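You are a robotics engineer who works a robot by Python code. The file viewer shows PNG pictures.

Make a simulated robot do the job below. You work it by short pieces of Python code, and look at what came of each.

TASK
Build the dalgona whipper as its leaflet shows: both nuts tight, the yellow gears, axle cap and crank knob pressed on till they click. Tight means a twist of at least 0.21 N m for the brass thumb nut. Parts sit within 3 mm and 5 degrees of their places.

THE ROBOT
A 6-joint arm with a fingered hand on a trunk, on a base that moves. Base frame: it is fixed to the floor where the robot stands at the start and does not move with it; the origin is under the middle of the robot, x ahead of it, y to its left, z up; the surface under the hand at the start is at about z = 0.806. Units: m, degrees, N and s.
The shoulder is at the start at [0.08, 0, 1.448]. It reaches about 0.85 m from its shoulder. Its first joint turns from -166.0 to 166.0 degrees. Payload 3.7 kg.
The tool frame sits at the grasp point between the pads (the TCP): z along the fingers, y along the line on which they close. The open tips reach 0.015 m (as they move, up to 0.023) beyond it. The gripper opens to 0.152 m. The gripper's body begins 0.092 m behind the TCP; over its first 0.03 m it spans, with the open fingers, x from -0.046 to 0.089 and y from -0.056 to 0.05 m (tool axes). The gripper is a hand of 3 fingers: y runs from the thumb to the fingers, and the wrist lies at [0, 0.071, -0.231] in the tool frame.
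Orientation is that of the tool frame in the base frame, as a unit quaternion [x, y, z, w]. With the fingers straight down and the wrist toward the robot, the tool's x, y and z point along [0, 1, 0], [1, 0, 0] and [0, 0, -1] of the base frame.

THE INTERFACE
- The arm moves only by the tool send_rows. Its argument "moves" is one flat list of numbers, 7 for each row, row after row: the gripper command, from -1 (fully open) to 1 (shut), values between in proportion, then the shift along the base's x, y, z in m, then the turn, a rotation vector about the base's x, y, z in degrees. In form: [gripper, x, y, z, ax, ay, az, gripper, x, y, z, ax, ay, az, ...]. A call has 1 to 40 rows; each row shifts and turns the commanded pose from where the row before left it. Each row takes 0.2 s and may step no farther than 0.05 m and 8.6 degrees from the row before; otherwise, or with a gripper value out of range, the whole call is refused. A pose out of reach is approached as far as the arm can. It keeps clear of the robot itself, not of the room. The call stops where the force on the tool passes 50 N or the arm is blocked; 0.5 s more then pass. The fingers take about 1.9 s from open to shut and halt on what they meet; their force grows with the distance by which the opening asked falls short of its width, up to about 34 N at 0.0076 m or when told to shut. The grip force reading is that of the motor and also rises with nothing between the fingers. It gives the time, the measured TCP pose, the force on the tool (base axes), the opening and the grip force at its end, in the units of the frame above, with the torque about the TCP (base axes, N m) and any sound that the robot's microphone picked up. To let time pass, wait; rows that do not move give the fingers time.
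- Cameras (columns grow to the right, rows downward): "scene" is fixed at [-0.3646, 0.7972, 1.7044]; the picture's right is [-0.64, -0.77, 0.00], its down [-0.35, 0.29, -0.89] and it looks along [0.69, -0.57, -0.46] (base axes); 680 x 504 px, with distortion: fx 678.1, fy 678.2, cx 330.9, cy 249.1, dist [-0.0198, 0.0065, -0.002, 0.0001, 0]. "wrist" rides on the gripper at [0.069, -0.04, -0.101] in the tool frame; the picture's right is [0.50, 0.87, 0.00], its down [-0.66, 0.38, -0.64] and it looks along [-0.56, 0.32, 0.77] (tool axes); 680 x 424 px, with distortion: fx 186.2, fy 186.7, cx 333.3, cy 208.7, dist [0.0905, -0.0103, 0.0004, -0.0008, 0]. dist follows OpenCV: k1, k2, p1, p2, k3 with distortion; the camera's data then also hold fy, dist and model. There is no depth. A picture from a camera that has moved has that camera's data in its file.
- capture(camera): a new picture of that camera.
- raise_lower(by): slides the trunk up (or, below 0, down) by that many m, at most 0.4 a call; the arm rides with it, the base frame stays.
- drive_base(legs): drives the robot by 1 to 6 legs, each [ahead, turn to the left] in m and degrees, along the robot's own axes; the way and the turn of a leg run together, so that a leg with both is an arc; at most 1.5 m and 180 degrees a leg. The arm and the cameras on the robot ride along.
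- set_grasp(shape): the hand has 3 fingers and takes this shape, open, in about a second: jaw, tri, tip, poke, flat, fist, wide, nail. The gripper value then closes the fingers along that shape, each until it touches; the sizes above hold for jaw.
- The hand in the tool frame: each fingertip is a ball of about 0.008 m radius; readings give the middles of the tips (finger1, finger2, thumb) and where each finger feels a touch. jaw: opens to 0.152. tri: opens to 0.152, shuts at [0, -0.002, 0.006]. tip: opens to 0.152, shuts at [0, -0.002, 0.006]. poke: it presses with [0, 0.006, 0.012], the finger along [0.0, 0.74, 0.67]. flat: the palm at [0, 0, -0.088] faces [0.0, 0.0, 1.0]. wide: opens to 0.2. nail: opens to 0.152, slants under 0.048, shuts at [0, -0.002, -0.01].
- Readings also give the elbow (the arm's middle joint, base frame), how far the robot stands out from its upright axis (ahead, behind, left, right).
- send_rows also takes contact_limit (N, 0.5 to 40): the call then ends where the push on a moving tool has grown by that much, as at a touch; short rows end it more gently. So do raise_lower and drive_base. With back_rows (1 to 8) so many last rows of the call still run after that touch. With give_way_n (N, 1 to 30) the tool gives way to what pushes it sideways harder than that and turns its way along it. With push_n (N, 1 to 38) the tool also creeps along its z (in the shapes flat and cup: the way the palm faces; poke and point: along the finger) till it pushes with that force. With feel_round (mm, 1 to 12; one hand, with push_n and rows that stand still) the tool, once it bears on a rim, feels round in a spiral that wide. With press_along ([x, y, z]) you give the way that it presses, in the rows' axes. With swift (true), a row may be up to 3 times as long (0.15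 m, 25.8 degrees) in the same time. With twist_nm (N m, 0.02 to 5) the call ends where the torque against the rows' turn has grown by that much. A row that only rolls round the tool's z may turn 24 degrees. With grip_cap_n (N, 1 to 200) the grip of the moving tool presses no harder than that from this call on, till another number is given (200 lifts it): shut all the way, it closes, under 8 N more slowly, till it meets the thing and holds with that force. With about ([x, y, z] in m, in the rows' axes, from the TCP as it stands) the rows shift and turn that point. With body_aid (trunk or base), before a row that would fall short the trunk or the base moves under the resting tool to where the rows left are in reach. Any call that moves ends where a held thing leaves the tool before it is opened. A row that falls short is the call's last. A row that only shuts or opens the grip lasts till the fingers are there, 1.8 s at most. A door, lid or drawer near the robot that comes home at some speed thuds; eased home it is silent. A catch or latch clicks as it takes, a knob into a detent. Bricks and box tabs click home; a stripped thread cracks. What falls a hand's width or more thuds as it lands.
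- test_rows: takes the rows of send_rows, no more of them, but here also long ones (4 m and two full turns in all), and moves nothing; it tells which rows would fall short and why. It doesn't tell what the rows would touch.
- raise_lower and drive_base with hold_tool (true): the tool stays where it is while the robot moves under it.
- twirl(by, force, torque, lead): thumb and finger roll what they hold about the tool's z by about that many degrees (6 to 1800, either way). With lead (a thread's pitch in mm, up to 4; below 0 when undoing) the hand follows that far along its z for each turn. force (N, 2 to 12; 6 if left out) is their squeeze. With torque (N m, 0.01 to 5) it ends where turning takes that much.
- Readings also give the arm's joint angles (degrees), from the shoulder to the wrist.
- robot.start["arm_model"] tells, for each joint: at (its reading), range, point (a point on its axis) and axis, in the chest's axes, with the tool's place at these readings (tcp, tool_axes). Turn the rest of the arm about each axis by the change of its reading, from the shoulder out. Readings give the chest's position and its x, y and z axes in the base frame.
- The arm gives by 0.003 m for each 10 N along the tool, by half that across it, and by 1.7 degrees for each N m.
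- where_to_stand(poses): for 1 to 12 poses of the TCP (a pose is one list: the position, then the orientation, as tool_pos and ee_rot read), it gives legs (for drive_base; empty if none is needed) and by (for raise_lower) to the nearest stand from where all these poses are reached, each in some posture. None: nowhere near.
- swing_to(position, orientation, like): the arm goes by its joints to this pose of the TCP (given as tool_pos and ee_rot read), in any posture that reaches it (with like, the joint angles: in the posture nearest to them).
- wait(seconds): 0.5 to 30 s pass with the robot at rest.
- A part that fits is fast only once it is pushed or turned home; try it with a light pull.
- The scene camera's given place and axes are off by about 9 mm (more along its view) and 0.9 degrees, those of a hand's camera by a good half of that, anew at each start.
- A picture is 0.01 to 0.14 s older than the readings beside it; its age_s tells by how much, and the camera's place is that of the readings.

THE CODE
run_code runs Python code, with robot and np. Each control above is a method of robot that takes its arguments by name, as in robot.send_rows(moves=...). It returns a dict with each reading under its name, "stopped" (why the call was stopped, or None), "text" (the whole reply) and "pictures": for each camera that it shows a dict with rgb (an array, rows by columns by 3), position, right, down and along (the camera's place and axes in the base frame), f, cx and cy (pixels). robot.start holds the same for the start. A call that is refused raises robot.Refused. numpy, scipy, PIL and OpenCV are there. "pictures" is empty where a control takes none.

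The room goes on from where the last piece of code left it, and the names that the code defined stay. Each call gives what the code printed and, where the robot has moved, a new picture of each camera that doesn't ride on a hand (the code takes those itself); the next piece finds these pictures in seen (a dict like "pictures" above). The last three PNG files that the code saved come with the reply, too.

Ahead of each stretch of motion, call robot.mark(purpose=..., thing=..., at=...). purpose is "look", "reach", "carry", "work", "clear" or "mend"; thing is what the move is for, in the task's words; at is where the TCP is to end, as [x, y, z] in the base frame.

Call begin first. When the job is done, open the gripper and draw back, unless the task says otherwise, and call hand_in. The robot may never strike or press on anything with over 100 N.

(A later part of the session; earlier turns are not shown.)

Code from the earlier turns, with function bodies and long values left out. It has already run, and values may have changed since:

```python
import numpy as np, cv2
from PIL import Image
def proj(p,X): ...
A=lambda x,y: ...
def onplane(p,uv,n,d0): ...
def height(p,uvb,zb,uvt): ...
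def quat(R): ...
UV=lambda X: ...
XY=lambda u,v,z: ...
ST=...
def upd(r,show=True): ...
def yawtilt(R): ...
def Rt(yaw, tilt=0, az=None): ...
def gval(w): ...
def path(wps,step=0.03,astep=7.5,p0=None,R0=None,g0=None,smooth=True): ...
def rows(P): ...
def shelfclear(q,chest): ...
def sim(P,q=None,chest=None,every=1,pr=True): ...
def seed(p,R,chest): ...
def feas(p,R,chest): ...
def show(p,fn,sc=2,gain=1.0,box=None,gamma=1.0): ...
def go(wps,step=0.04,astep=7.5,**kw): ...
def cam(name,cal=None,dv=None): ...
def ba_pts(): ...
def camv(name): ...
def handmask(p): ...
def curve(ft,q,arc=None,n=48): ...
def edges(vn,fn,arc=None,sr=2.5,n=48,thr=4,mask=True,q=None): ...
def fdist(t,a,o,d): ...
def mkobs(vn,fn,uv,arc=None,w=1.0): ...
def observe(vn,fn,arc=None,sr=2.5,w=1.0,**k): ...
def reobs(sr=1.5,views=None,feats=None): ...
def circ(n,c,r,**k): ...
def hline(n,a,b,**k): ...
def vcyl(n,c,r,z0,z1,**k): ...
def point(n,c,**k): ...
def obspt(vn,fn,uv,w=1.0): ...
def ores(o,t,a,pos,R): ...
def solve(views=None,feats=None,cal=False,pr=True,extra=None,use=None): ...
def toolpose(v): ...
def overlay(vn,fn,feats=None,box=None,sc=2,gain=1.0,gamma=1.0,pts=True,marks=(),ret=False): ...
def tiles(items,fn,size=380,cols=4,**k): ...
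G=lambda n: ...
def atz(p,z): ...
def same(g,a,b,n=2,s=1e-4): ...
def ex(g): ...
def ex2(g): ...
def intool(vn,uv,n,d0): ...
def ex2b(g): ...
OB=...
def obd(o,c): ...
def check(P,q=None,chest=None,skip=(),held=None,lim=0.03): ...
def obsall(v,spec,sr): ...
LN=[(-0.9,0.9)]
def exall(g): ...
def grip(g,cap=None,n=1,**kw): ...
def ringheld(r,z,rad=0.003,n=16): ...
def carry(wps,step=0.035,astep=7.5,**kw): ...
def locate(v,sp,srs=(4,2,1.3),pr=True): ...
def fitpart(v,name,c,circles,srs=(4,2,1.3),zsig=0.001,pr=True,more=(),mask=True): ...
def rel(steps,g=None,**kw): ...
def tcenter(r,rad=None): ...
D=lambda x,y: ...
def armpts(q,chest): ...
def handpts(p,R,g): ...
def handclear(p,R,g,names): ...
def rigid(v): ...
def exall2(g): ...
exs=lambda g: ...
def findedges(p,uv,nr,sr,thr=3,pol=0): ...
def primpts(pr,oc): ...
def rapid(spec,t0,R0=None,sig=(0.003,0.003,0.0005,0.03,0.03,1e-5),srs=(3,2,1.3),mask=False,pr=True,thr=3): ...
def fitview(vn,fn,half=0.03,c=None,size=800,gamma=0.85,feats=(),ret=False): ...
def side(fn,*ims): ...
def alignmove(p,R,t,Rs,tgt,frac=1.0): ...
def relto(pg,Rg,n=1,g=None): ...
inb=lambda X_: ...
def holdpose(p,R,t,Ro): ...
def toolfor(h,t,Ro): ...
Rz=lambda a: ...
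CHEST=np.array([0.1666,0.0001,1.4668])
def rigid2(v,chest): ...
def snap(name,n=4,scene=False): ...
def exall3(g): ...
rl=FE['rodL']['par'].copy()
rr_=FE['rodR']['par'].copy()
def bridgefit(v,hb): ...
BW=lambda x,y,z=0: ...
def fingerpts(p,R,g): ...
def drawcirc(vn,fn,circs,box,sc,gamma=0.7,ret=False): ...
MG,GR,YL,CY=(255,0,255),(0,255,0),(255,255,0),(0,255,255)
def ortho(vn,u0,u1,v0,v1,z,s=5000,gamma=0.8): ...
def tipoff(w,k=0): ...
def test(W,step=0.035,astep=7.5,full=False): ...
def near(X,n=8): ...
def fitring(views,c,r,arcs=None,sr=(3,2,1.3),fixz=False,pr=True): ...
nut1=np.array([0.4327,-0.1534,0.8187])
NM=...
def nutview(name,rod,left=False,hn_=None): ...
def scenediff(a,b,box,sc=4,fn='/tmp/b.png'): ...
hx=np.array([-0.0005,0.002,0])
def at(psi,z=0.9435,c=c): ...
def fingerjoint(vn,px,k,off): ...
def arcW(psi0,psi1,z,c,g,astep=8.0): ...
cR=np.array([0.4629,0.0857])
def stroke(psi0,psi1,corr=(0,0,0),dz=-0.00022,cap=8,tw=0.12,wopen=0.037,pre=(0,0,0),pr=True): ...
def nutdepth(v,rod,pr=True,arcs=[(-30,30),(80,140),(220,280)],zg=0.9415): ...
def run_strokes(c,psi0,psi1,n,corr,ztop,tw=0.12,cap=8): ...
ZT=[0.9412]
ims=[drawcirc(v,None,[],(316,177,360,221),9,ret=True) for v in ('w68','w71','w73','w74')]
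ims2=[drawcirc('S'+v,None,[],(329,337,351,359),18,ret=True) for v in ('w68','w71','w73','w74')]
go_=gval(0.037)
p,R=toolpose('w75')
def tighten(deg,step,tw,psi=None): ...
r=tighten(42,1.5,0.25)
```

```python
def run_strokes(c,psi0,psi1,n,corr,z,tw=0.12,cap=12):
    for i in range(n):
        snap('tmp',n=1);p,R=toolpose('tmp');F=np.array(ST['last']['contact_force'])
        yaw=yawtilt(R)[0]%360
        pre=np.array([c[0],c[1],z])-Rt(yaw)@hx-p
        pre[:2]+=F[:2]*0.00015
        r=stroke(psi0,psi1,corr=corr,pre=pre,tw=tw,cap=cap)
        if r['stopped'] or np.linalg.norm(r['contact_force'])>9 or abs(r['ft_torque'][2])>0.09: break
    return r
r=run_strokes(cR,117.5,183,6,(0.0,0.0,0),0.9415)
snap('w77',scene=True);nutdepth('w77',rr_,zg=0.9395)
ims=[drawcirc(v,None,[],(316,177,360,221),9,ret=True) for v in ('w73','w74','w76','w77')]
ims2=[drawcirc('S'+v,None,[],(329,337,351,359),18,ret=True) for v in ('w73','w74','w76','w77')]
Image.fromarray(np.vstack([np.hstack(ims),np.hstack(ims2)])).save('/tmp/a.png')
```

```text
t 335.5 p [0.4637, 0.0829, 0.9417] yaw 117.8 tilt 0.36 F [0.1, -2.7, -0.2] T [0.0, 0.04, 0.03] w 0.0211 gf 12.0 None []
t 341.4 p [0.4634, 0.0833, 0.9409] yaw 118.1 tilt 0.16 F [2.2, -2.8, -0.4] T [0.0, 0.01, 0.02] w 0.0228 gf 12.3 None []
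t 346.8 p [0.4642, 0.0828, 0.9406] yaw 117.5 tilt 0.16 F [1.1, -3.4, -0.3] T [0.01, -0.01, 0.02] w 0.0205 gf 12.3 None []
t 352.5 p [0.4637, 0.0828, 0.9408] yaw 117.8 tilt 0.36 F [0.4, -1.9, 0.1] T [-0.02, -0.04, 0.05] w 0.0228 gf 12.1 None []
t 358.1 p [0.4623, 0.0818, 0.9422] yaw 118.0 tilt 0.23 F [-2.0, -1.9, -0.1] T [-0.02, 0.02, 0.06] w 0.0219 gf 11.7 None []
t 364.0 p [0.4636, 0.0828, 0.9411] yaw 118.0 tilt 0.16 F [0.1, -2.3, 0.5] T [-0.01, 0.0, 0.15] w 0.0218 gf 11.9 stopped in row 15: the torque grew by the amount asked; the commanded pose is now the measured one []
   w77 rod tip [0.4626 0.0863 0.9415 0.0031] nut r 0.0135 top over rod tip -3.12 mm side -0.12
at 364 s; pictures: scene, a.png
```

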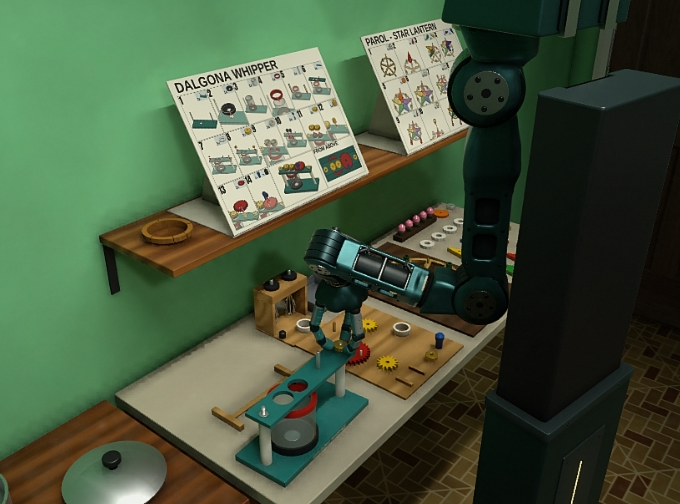

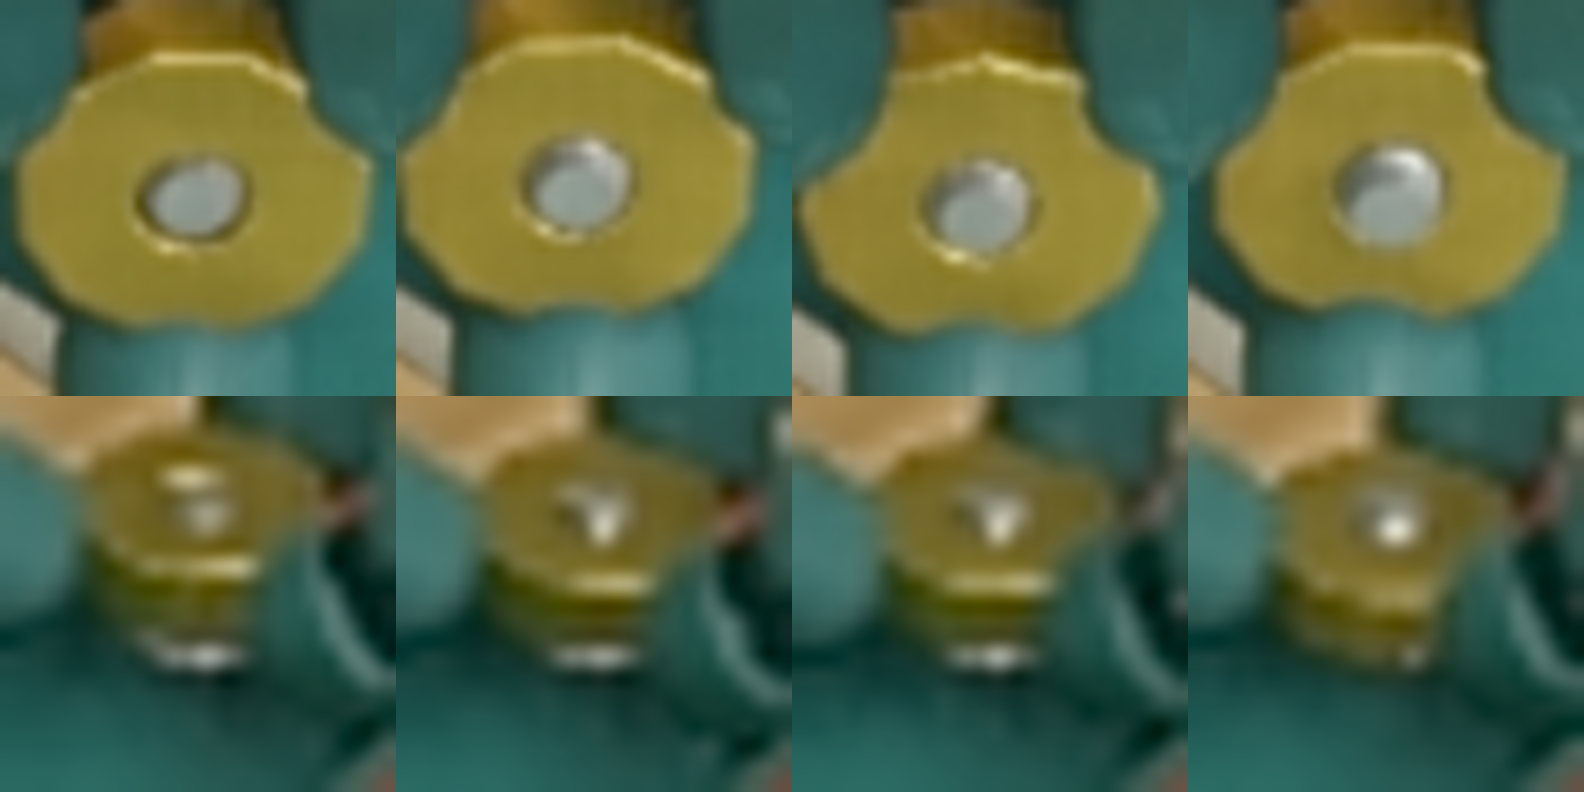

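```python
def firm(c,psi0,psi1,z,tw=0.27,deg=40,step=1.2):
    snap('tmp',n=1);p,R=toolpose('tmp');go_=gval(0.037);a=psi1-psi0;n=int(np.ceil(a/8.4))
    d=np.array([c[0],c[1],z])-Rt(psi1)@hx-p
    r=rel([(0,0,0)]+[tuple(d/n)+(0,0,a/n)]*n,g=go_)
    snap('tmp',n=2);p,R=toolpose('tmp');d=np.array([c[0],c[1],z])-R@hx-p;print('off',d)
    m=([go_]+list(d)+[0,0,0] if np.linalg.norm(d)>0.0009 else [])+[1.0,0,0,0,0,0,0]*3
    r=upd(robot.send_rows(moves=[float(x) for x in m],grip_cap_n=200));ST['g']=1.0
    return tighten(deg,step,tw)
r=firm(cR,118,158,0.9408)
r=upd(robot.wait(seconds=0.5))
snap('w78',scene=True);scenediff('Sw69','Sw78',(225,320,385,495),5)
```

```text
t 366.7 p [0.4663 0.0842 0.94  ] yaw 158.08 tilt 0.11 F [-0.3, 0.6, 0.0] T [-0.03, 0.03, 0.0] w 0.0383 gf 0.1 q [-36.0, -18.1, 0.0, 124.2, -33.2, -83.3, -125.0] STOP: None
   > joints allow a turn about the tool's z of: [40.0, -20.0]
off [-0.0005 -0.0004  0.001 ]
t 368.5 p [0.4645 0.0826 0.9401] yaw 157.98 tilt 0.26 F [0.6, -1.5, 0.9] T [0.02, 0.0, -0.02] w 0.0229 gf 30.4 q [-35.5, -18.3, 0.0, 124.4, -33.1, -83.1, -125.2] STOP: None
   > mean force: [0.23, -0.78, 0.26]
   > touch: [[0.0096, 0.0061, 0.0046], [-0.0135, 0.0081, 0.0047], [-0.0009, -0.0099, 0.0042]]
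   > joints allow a turn about the tool's z of: [40.0, -20.0]
t 373.2 p [0.463  0.0825 0.9406] yaw 144.77 tilt 0.23 F [1.0, -2.9, -0.1] T [0.05, -0.07, 0.18] w 0.023 gf 33.9 q [-37.5, -15.6, 0.0, 122.4, -37.8, -92.4, -113.8] STOP: stopped in row 13: the torque grew by the amount asked; the commanded pose is now the measured one
   > touch: [[0.0102, 0.0066, 0.0051], [-0.0146, 0.0083, 0.0052], [-0.0009, -0.0097, 0.0046]]
   > joints allow a turn about the tool's z of: [30.0, -40.0]
   > stopped in row 13: the torque grew by the amount asked; the commanded pose is now the measured one
t 373.7 p [0.4629 0.0825 0.9406] yaw 144.77 tilt 0.16 F [0.5, -2.2, 1.0] T [0.05, -0.04, 0.23] w 0.0229 gf 34.0 q [-37.5, -15.6, 0.0, 122.4, -37.8, -92.5, -113.8] STOP: None
   > mean force: [1.23, -1.98, -0.18]
   > touch: [[0.0104, 0.006, 0.0038], [-0.0139, 0.0079, 0.0052], [-0.001, -0.0101, 0.0038]]
at 374 s; pictures: scene, b.png
```

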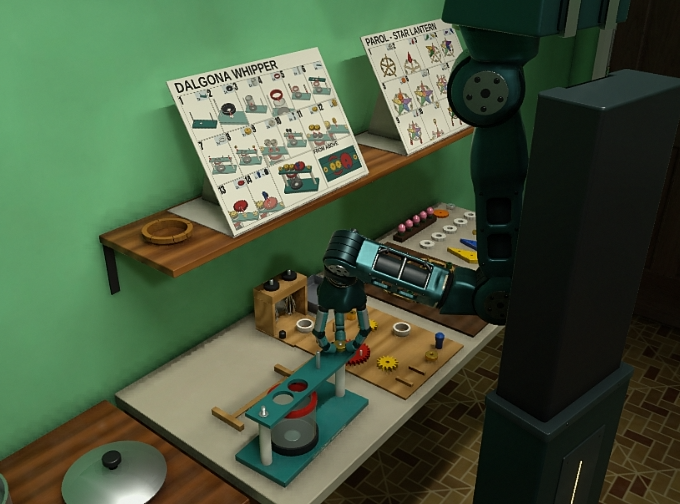

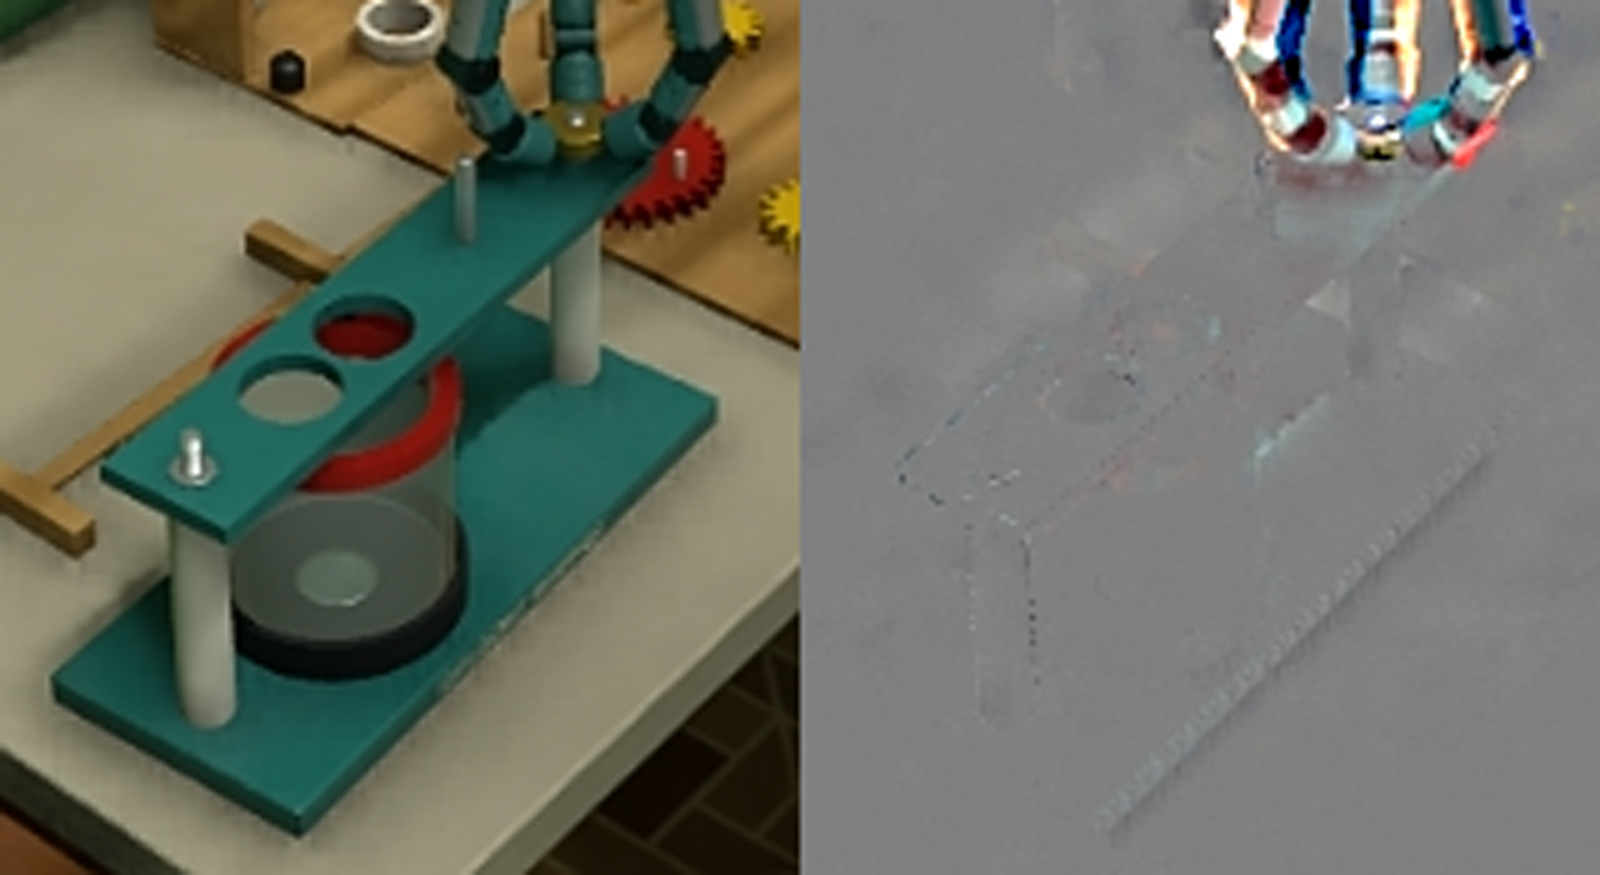

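```python
def meanFT(n=8):
    F=[];T=[]
    for i in range(n):
        r=robot.capture(camera='wrist')
        if 'ft_torque' not in r: return None
        F.append(r['contact_force']);T.append(r['ft_torque'])
    return np.mean(F,0),np.mean(T,0),np.std(T,0)
print(meanFT())
r=tighten(8,0.8,0.10)
print(meanFT())
```

```text
None
t 378.0 p [0.4625 0.0824 0.9406] yaw 137.65 tilt 0.16 F [-0.5, -0.3, 0.5] T [0.02, -0.05, 0.28] w 0.023 gf 34.4 q [-38.0, -14.2, 0.0, 121.3, -39.5, -97.1, -108.3] STOP: stopped in row 10: the torque grew by the amount asked; the commanded pose is now the measured one
   > touch: [[0.0101, 0.0071, 0.0037], [-0.0157, 0.0083, 0.0044], [-0.0013, -0.0099, 0.0044]]
   > joints allow a turn about the tool's z of: [20.0, -40.0]
   > stopped in row 10: the torque grew by the amount asked; the commanded pose is now the measured one
None
at 378 s; pictures: scene
```

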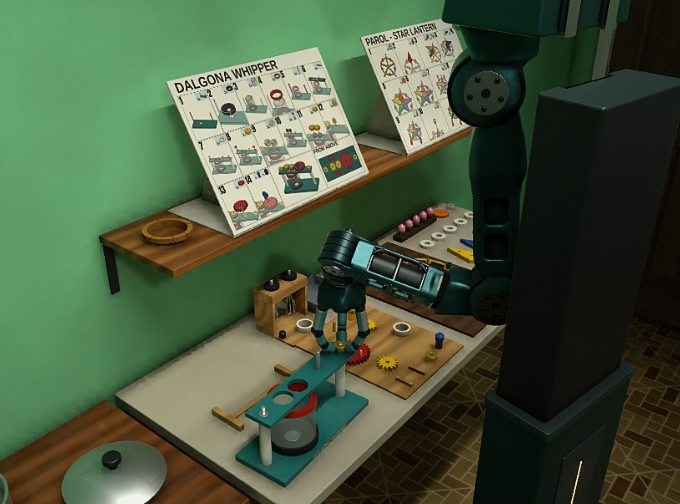

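```python
r=upd(robot.wait(seconds=0.5))
OB.pop('nut2');OB['nutR']=('c',cR[0],cR[1],0.0137,0.939)
robot.mark(purpose='clear',thing='brass thumb nut',at=[0.464,0.083,0.965])
r=rel([(0,0,0),(0,0,0.012),(0.002,-0.004,0.014)],g=gval(0.042))
snap('w79',scene=True)
robot.mark(purpose='reach',thing='second brass thumb nut',at=[nut1[0],nut1[1],0.822])
psi=72;pn=nut1-Rt(psi)@hx
W=[((0.475,0.02,0.962),Rt(122),gval(0.042)),((0.46,-0.08,0.895),Rt(92),gval(0.042)),((pn[0],pn[1],0.842),Rt(psi),gval(0.042),0.03)]
t=test(W+[((pn[0],pn[1],0.822),None,None)]);check(path(W+[((pn[0],pn[1],0.822),None,None)],0.04),chest=CHEST,lim=0.02,skip=['nut1','mat','table'])
if 'every row' in t:
    r=go(W,0.04)
    snap('w80');p,R=locate('w80',{'matF':LN,'matR':LN})
    x2=fitring(['w80'],nut1,0.0133,fixz=True);xi=fitring(['w80'],nut1,0.0045,fixz=True);print(x2[:3]-p-R@hx)
    overlay('w80','/tmp/a.png',None,None,2,marks=[x2[:3]])
drawcirc('w79','/tmp/b.png',[((cR[0],cR[1],0.939),0.0135,MG)],(286,117,390,221),8)
```

```text
t 378.6 p [0.4625 0.0824 0.9405] yaw 137.65 tilt 0.16 F [0.0, -0.9, -0.3] T [0.06, 0.01, 0.3] w 0.0231 gf 34.2 q [-38.0, -14.2, 0.0, 121.2, -39.5, -97.2, -108.3] STOP: None
   > mean force: [-0.4, -0.97, 0.05]
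   > touch: [[0.0101, 0.0065, 0.0037], [-0.0148, 0.008, 0.0044], [-0.0013, -0.0093, 0.0041]]
t 380.4 p [0.4652 0.0778 0.9661] yaw 137.13 tilt 0.26 F [-0.9, 0.0, 0.8] T [0.02, 0.01, -0.02] w 0.0427 gf 0.2 q [-37.0, -13.3, 0.0, 126.4, -40.1, -101.6, -112.7] STOP: None
   > joints allow a turn about the tool's z of: [20.0, -50.0]
12 rows: every row is in reach
fingertips at the last pose, as now bent (base frame): [[0.413, -0.134, 0.815], [0.462, -0.149, 0.815], [0.423, -0.183, 0.815]]
rows 12 joint margin (np.float64(13.4), 0, 'j6') end q [ 23. -11.  92. -40. -80. -89.]
   {'rodR/finger': (0.0105, 1), 'nutR/finger': (0.0114, 1), 'knob/finger': (0.0132, 12), 'rail1/finger': (0.0191, 12)}
t 383.1 p [ 0.4325 -0.1552  0.8437] yaw 71.81 tilt 0.16 F [0.1, -1.0, 0.5] T [0.01, 0.02, -0.01] w 0.0427 gf 0.1 q [23.1, -11.4, 0.0, 97.8, -40.0, -84.3, -91.6] STOP: None
   > joints allow a turn about the tool's z of: [50.0, -60.0]
w80 dtool mm [-0.1  0.1 -0.1] deg [ 0.01  0.01 -0.  ] sd [0.2 0.3 0.4]
   {'matF': (44, 0.09), 'matR': (35, 0.07)}
   tool [ 0.4317 -0.1549  0.8432] yaw 71.78 tilt 0.24 z axis [-0.0031  0.0029 -1.    ]
ring [ 0.4327 -0.1532  0.8187  0.0135] [('w80', 48, 0.19)]
ring [ 0.4324 -0.1534  0.8187  0.0046] [('w80', 48, 0.29)]
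[-0.0002 -0.0001 -0.0245]
at 383 s; pictures: scene, a.png, b.png
```

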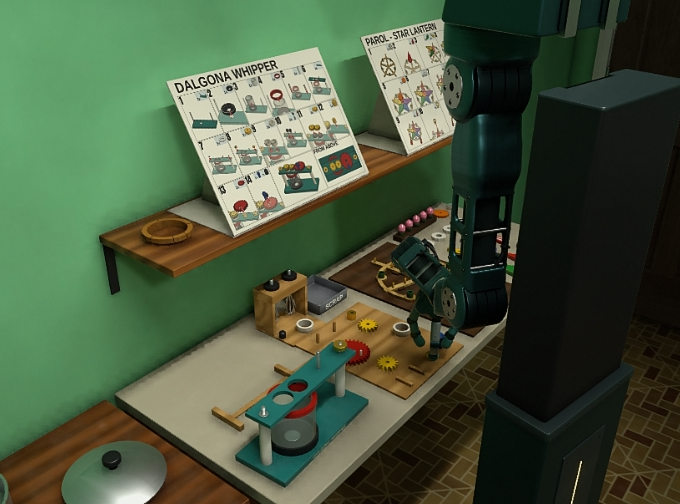

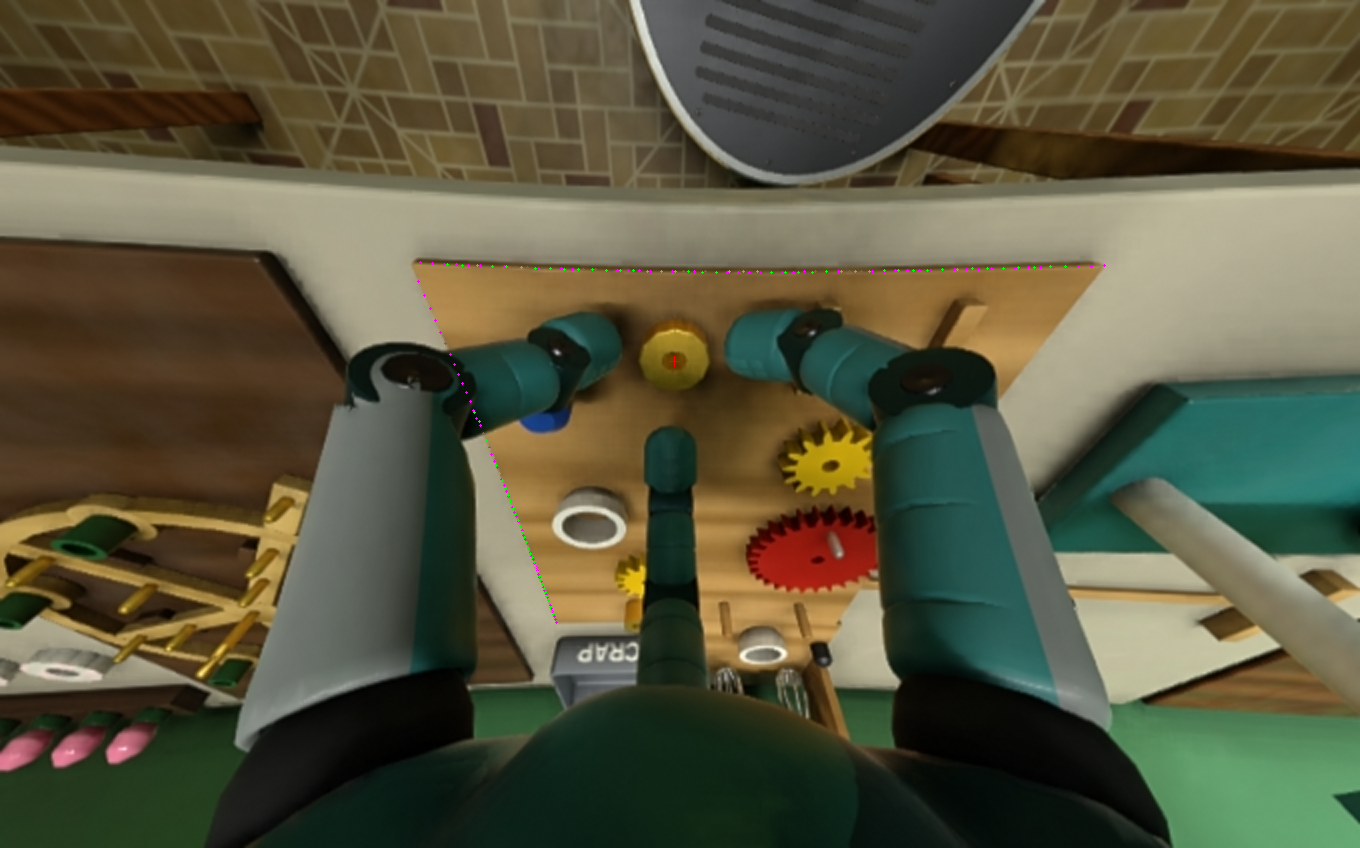

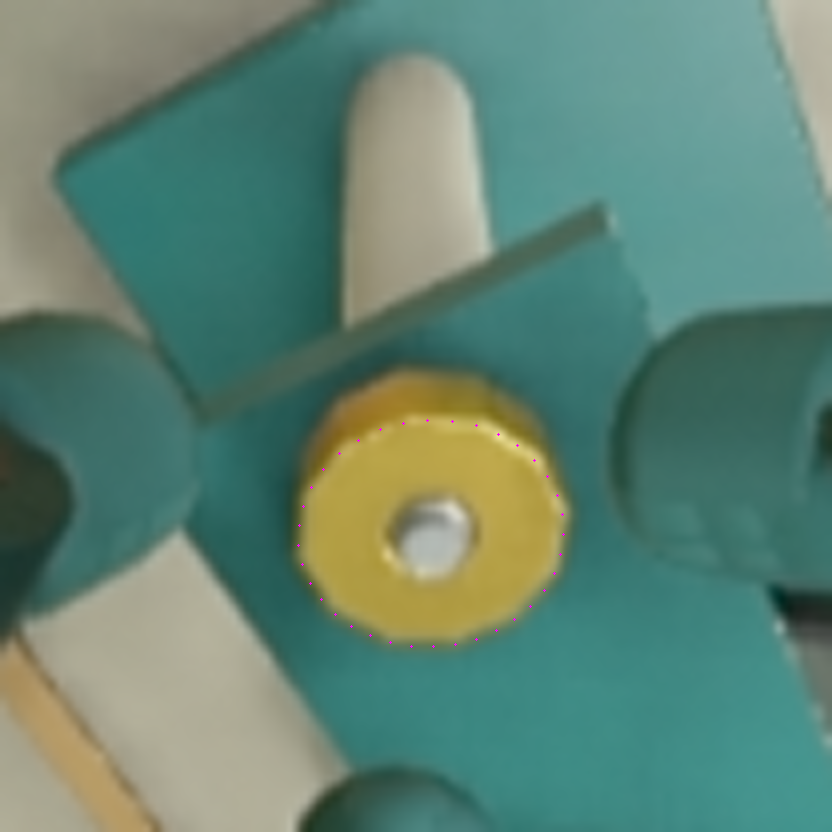

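```python
r=rel([(0,0,-0.012),(0,0,-0.0088)],contact_limit=3)
r=grip(1.0,cap=12,n=2)
print(tcenter(r))
snap('w81');p,R=locate('w81',{'matF':LN,'matR':LN})
x2=fitring(['w81'],nut1,0.0133,fixz=True);hn=R.T@(x2[:3]-p);print(hn)
for psi in (215,225,232):
    Rg=Rt(psi);pt=np.array([rl[0],rl[1],0.942+0.013+0.007])-Rg@hn
    W=[(p+[0,0,0.025],None,1.0,0.0125),((0.485,-0.06,0.91),Rt(105),1.0),((0.505,0.08,0.985),Rt(140),1.0),((0.46,0.23,0.99),Rt(185),1.0),(pt+[0.002,-0.006,0.01],Rg,1.0),(pt,Rg,1.0)]
    t=test(W+[(pt-[0,0,0.022],None,None),(pt-[0,0,0.022],Rt(150),None)],0.2,30);check(path(W,0.035),chest=CHEST,lim=0.02,skip=['nut1','mat','table'],held=[((0,0.002,0.009),0.0135)])
```

```text
t 384.4 p [ 0.4323 -0.1546  0.8229] yaw 71.81 tilt 0.36 F [-0.3, 0.0, 0.0] T [-0.03, 0.01, -0.01] w 0.0427 gf 0.0 q [22.7, -10.4, 0.0, 92.2, -40.5, -81.0, -88.3] STOP: None
   > touch: [-, [-0.0253, 0.0136, 0.0158], -]
   > joints allow a turn about the tool's z of: [70.0, -60.0]
t 386.0 p [ 0.4321 -0.1548  0.8225] yaw 71.81 tilt 0.34 F [0.8, 0.1, 0.6] T [0.03, 0.0, 0.02] w 0.0242 gf 11.6 q [22.7, -10.4, 0.0, 92.1, -40.5, -80.9, -88.3] STOP: None
   > mean force: [0.41, 0.3, 0.66]
   > touch: [[0.0128, 0.0073, 0.0054], [-0.0106, 0.0081, 0.0047], [0.0008, -0.0121, 0.0057]]
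   > joints allow a turn about the tool's z of: [70.0, -60.0]
   tips [[0.018, 0.0099, 0.0068], [-0.0154, 0.0091, 0.0051], [0.0, -0.0176, 0.0055]]
[0.0009 0.0013 0.0134]
w81 dtool mm [-0.3  0.1 -0.2] deg [0.   0.01 0.02] sd [0.2 0.3 0.4]
   {'matF': (44, 0.08), 'matR': (26, 0.06)}
   tool [ 0.4324 -0.1542  0.8217] yaw 71.88 tilt 0.27 z axis [-0.0048  0.0003 -1.    ]
ring [ 0.4311 -0.1528  0.8187  0.0136] [('w81', 41, 0.31)]
[0.0017 0.001  0.003 ]
14 rows: every row is in reach
fingertips at the last pose, as now bent (base frame): [[0.386, 0.298, 0.936], [0.404, 0.327, 0.937], [0.42, 0.3, 0.937]]
rows 23 joint margin (np.float64(14.7), 12, 'j6') end q [ -70.   -0.  114.  -22.  -79. -148.]
   {'rodL/held': (-0.0005, 23), 'rodL/finger': (0.0076, 23), 'knob/finger': (0.0116, 0), 'br10/held': (0.0185, 23), 'br11/held': (0.0185, 23)}
15 rows: every row is in reach
fingertips at the last pose, as now bent (base frame): [[0.386, 0.298, 0.936], [0.404, 0.327, 0.937], [0.419, 0.3, 0.937]]
rows 25 joint margin (np.float64(12.0), 24, 'j7') end q [ -68.   -1.  115.  -15.  -76. -159.]
   {'rodL/held': (-0.0005, 25), 'rodL/finger': (0.0076, 25), 'knob/finger': (0.0116, 0), 'br10/held': (0.0185, 25), 'br11/held': (0.0185, 25)}
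15 rows: every row is in reach
fingertips at the last pose, as now bent (base frame): [[0.386, 0.298, 0.936], [0.404, 0.327, 0.937], [0.419, 0.3, 0.937]]
rows 26 joint margin (np.float64(4.1), 25, 'j7') end q [ -66.   -2.  115.   -9.  -74. -167.]
   {'rodL/held': (-0.0005, 26), 'rodL/finger': (0.0076, 26), 'knob/finger': (0.0116, 0), 'br10/held': (0.0185, 26), 'br11/held': (0.0185, 26)}
at 386 s; pictures: scene
```

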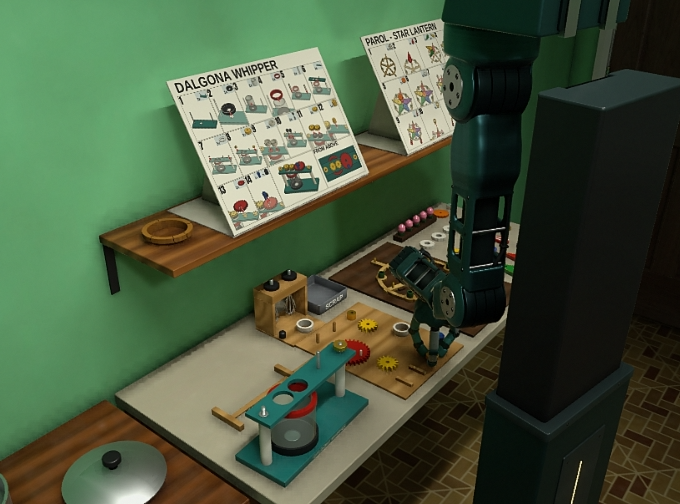

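```python
robot.mark(purpose='carry',thing='second brass thumb nut',at=[rl[0],rl[1],0.946])
hn=np.array([0.0013,0.0011,0.003])
Rg=Rt(225);pt=np.array([rl[0],rl[1],0.942+0.013+0.007])-Rg@hn
W=[(p+[0,0,0.025],None,1.0,0.0125),((0.485,-0.06,0.91),Rt(105),1.0),((0.505,0.08,0.985),Rt(140),1.0),((0.46,0.23,0.99),Rt(185),1.0),(pt+[0.002,-0.006,0.01],Rg,1.0),(pt,Rg,1.0)]
r=carry(W);OB.pop('nut1')
def nutview(name,rod,feats,hn_=None):
    snap(name,scene=True)
    p,R=locate(name,feats)
    t,Ro=rapid({name:NM},p+R@(hn if hn_ is None else hn_),sig=(0.001,0.001,0.0006,0.02,0.02,1e-5),srs=(2,1.3));print('in hand',R.T@(t-p),'off rod',t[:2]-np.array(rod[:2]),'bottom',t[2]-0.013)
    uv=proj(camv('S'+name),np.array([rod[0],rod[1],0.94]));a,b=int(uv[0]),int(uv[1])
    side('/tmp/a.png',fitview(name,None,0.025,ret=True),drawcirc('S'+name,None,[(t,0.0133,MG),((rod[0],rod[1],0.926),0.008,YL)],(a-25,b-25,a+25,b+25),16,ret=True))
    return p,R,t,Ro
FL={'bF':LN,'bB':LN,'bL':LN,'hB':None,'baseB':LN,'baseL':LN}
p,R,t,Ro=nutview('w82',rl,FL)
overlay('w82','/tmp/b.png',None,None,2,marks=[(rl[0],rl[1],0.926)])
```

```text
t 391.5 p [0.4039 0.3109 0.9652] yaw 225.33 tilt 0.11 F [0.5, -0.3, -1.5] T [-0.01, 0.03, 0.02] w 0.0255 gf 12.2 q [-67.6, -1.5, 0.0, 114.6, -14.6, -75.7, -158.9] STOP: None
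   > touch: [[0.0122, 0.0079, 0.0051], [-0.0105, 0.0081, 0.0047], [0.0011, -0.0118, 0.0044]]
   > joints allow a turn about the tool's z of: [70.0, -10.0]
w82 dtool mm [-0.4 -0.7  0.1] deg [-0.04 -0.05 -0.02] sd [0.2 0.2 0.2]
   {'bF': (23, 0.07), 'bB': (23, 0.11), 'bL': (15, 0.26), 'hB': (48, 0.26), 'baseB': (17, 0.21), 'baseL': (37, 0.2)}
   tool [0.403  0.3095 0.9648] yaw 225.28 tilt 0.06 z axis [ 0.001  -0.0002 -1.    ]
fit [0.4038 0.3078 0.9631] axis [-0.0132  0.0065  0.9999] yaw 0.00 sd [ 0.23  0.08  0.36 14.62 11.88  0.01] [('w82', 'c', 24, 0.22), ('w82', 'c', 48, 0.11), ('w82', 'c', 7, 0.18)]
in hand [0.0018 0.0007 0.0017] off rod [-0.0003 -0.0001] bottom 0.9500881827565377
at 391 s; pictures: scene, a.png, b.png
```

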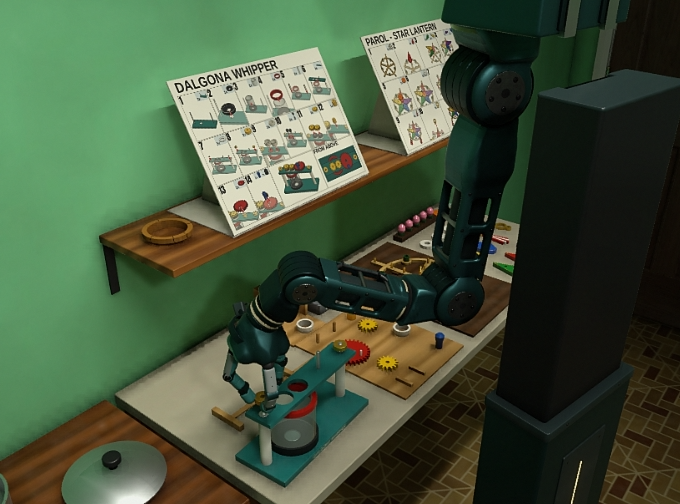

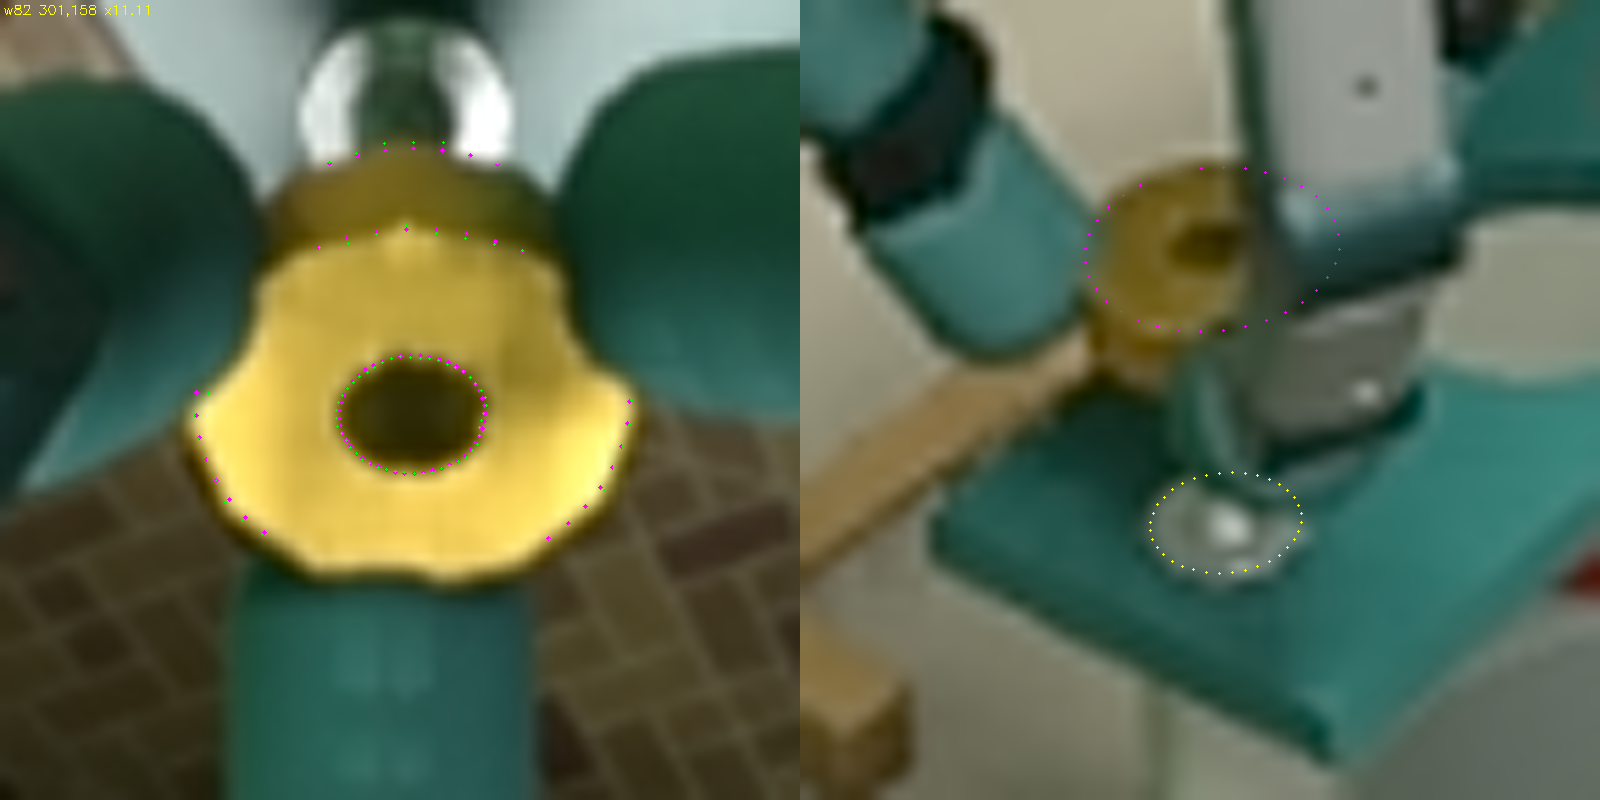

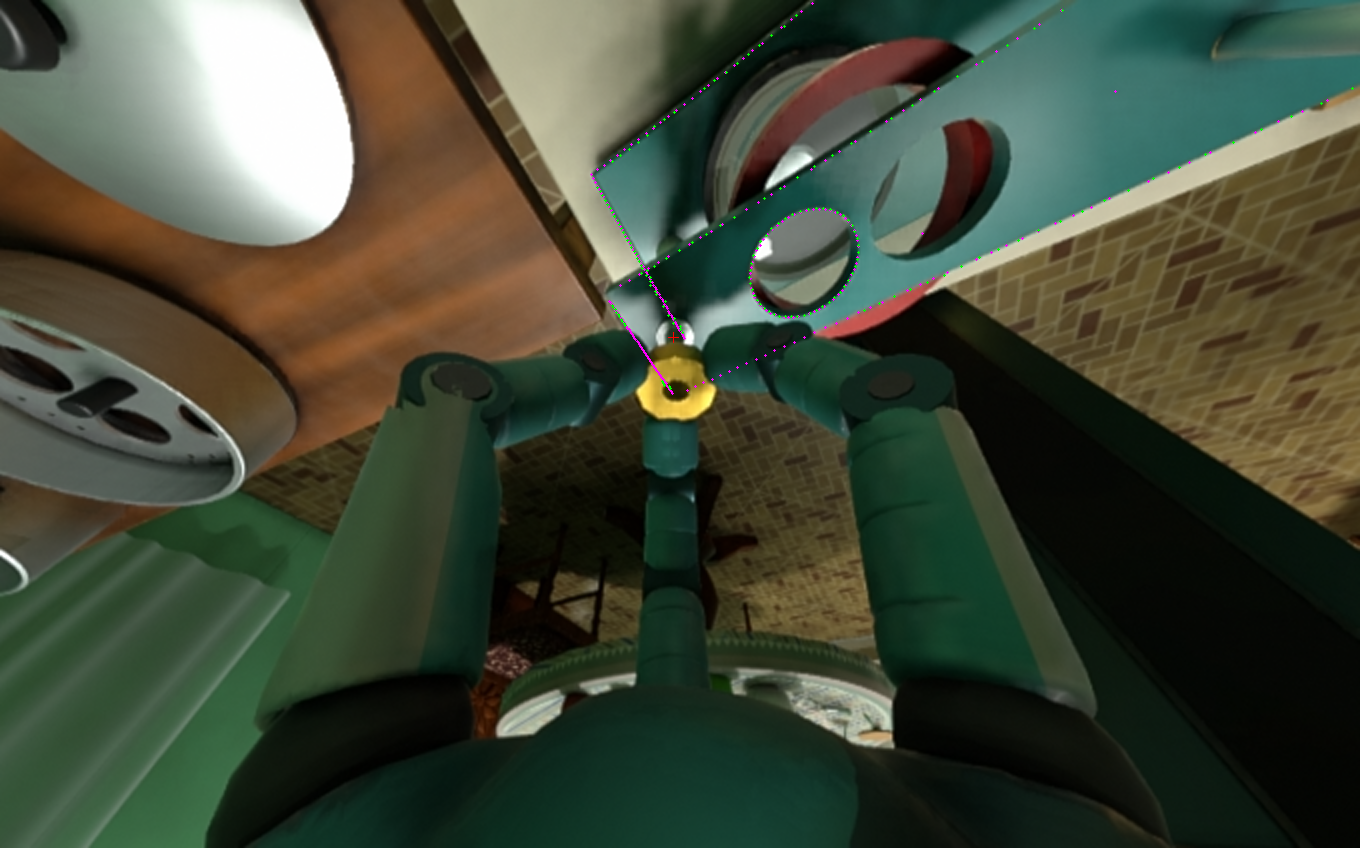

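```python
r=rel([(0.0002,0,-0.003),(0,0,-0.003),(0,0,-0.002),(0,0,-0.002),(0,0,-0.003),(0,0,-0.003),(0,0,-0.003),(0,0,-0.002),(0,0,-0.002)],g=1.0,contact_limit=3.0)
p,R,t,Ro=nutview('w83',rl,FL)
```

```text
t 393.1 p [0.404  0.3089 0.9542] yaw 225.18 tilt 0.11 F [-2.0, 1.1, -1.7] T [0.01, 0.02, -0.01] w 0.0255 gf 11.7 q [-67.3, -2.0, 0.0, 112.9, -14.5, -73.5, -158.5] STOP: stopped in row 6: the force on the tool changed by as much as was asked; the commanded pose now lies on the row's line, as far along as the tool got
   > touch: [[0.0132, 0.007, 0.0046], [-0.0101, 0.0075, 0.0048], [0.0008, -0.0123, 0.0047]]
   > joints allow a turn about the tool's z of: [80.0, -10.0]
   > stopped in row 6: the force on the tool changed by as much as was asked; the commanded pose now lies on the row's line, as far along as the tool got
w83 dtool mm [-0.4 -0.1  0.3] deg [-0.01 -0.04  0.  ] sd [0.2 0.2 0.2]
   {'bF': (20, 0.06), 'bB': (22, 0.14), 'bL': (8, 0.18), 'hB': (36, 0.3), 'baseB': (17, 0.14), 'baseL': (28, 0.08)}
   tool [0.4035 0.3092 0.9549] yaw 225.22 tilt 0.10 z axis [-0.0004  0.0017 -1.    ]
fit [0.4042 0.3073 0.9532] axis [-0.0036  0.      1.    ] yaw 0.00 sd [ 0.23  0.08  0.35 14.95 11.71  0.01] [('w83', 'c', 24, 0.22), ('w83', 'c', 48, 0.18), ('w83', 'c', 7, 0.13)]
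in hand [0.0018 0.0008 0.0017] off rod [ 0.0002 -0.0005] bottom 0.9402153198194338
at 394 s; pictures: scene, a.png
```

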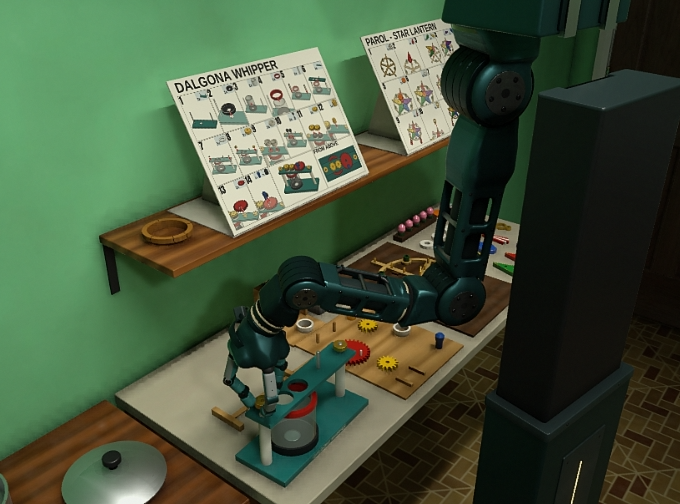

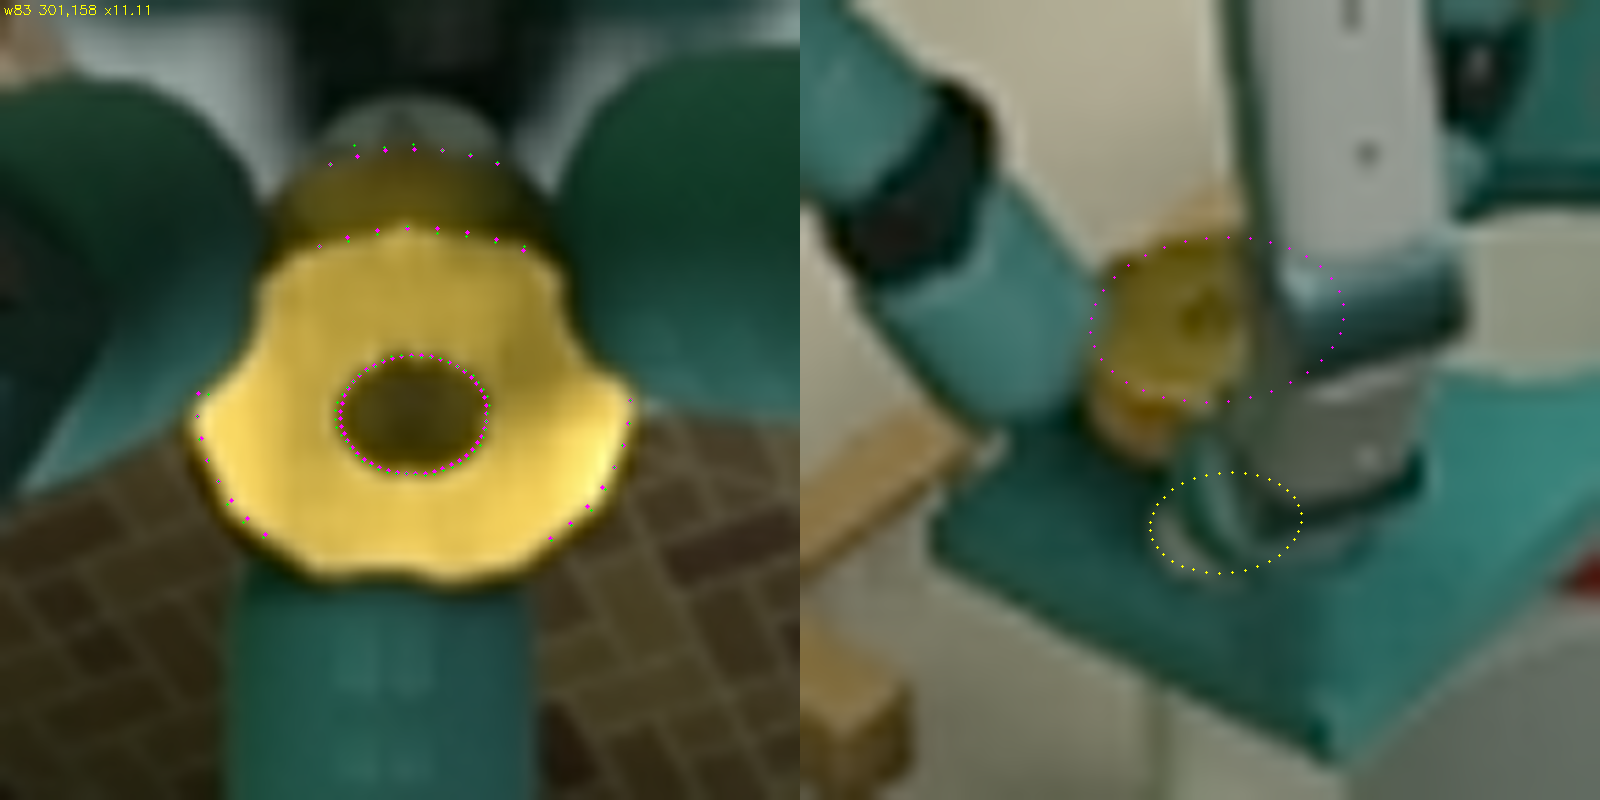

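```python
r=rel([(-0.0005,0.0004,-0.001),(0,0,-0.003),(0,0,-0.003),(0,0,-0.002),(0,0,-0.002),(0,0,-0.002)],g=1.0,contact_limit=4.0)
p,R,t,Ro=nutview('w84',rl,FL)
```

```text
t 398.8 p [0.402  0.3096 0.9456] yaw 225.18 tilt 0.11 F [-0.1, 0.8, 0.5] T [0.01, 0.02, -0.02] w 0.0241 gf 11.5 q [-67.6, -2.3, 0.0, 111.2, -14.9, -71.5, -157.6] STOP: stopped in row 6: the force on the tool changed by as much as was asked; the commanded pose now lies on the row's line, as far along as the tool got
   > touch: [[0.0123, 0.0068, 0.0044], [-0.0095, 0.008, 0.0053], [0.0005, -0.0121, 0.0051]]
   > joints allow a turn about the tool's z of: [80.0, -10.0]
   > stopped in row 6: the force on the tool changed by as much as was asked; the commanded pose now lies on the row's line, as far along as the tool got
w84 dtool mm [-0.4 -0.8  0. ] deg [-0.05 -0.01 -0.02] sd [0.1 0.2 0.2]
   {'bF': (17, 0.12), 'bB': (22, 0.14), 'hB': (33, 0.23), 'baseB': (16, 0.16), 'baseL': (33, 0.19)}
   tool [0.4027 0.3095 0.9455] yaw 225.19 tilt 0.13 z axis [ 0.0002  0.0023 -1.    ]
fit [0.4036 0.3076 0.9438] axis [-0.011   0.0021  0.9999] yaw 0.00 sd [ 0.23  0.09  0.36 15.24 11.9   0.01] [('w84', 'c', 24, 0.26), ('w84', 'c', 48, 0.33), ('w84', 'c', 7, 0.33)]
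in hand [0.002  0.0007 0.0017] off rod [-0.0004 -0.0002] bottom 0.9308073798787821
at 399 s; pictures: scene, a.png
```

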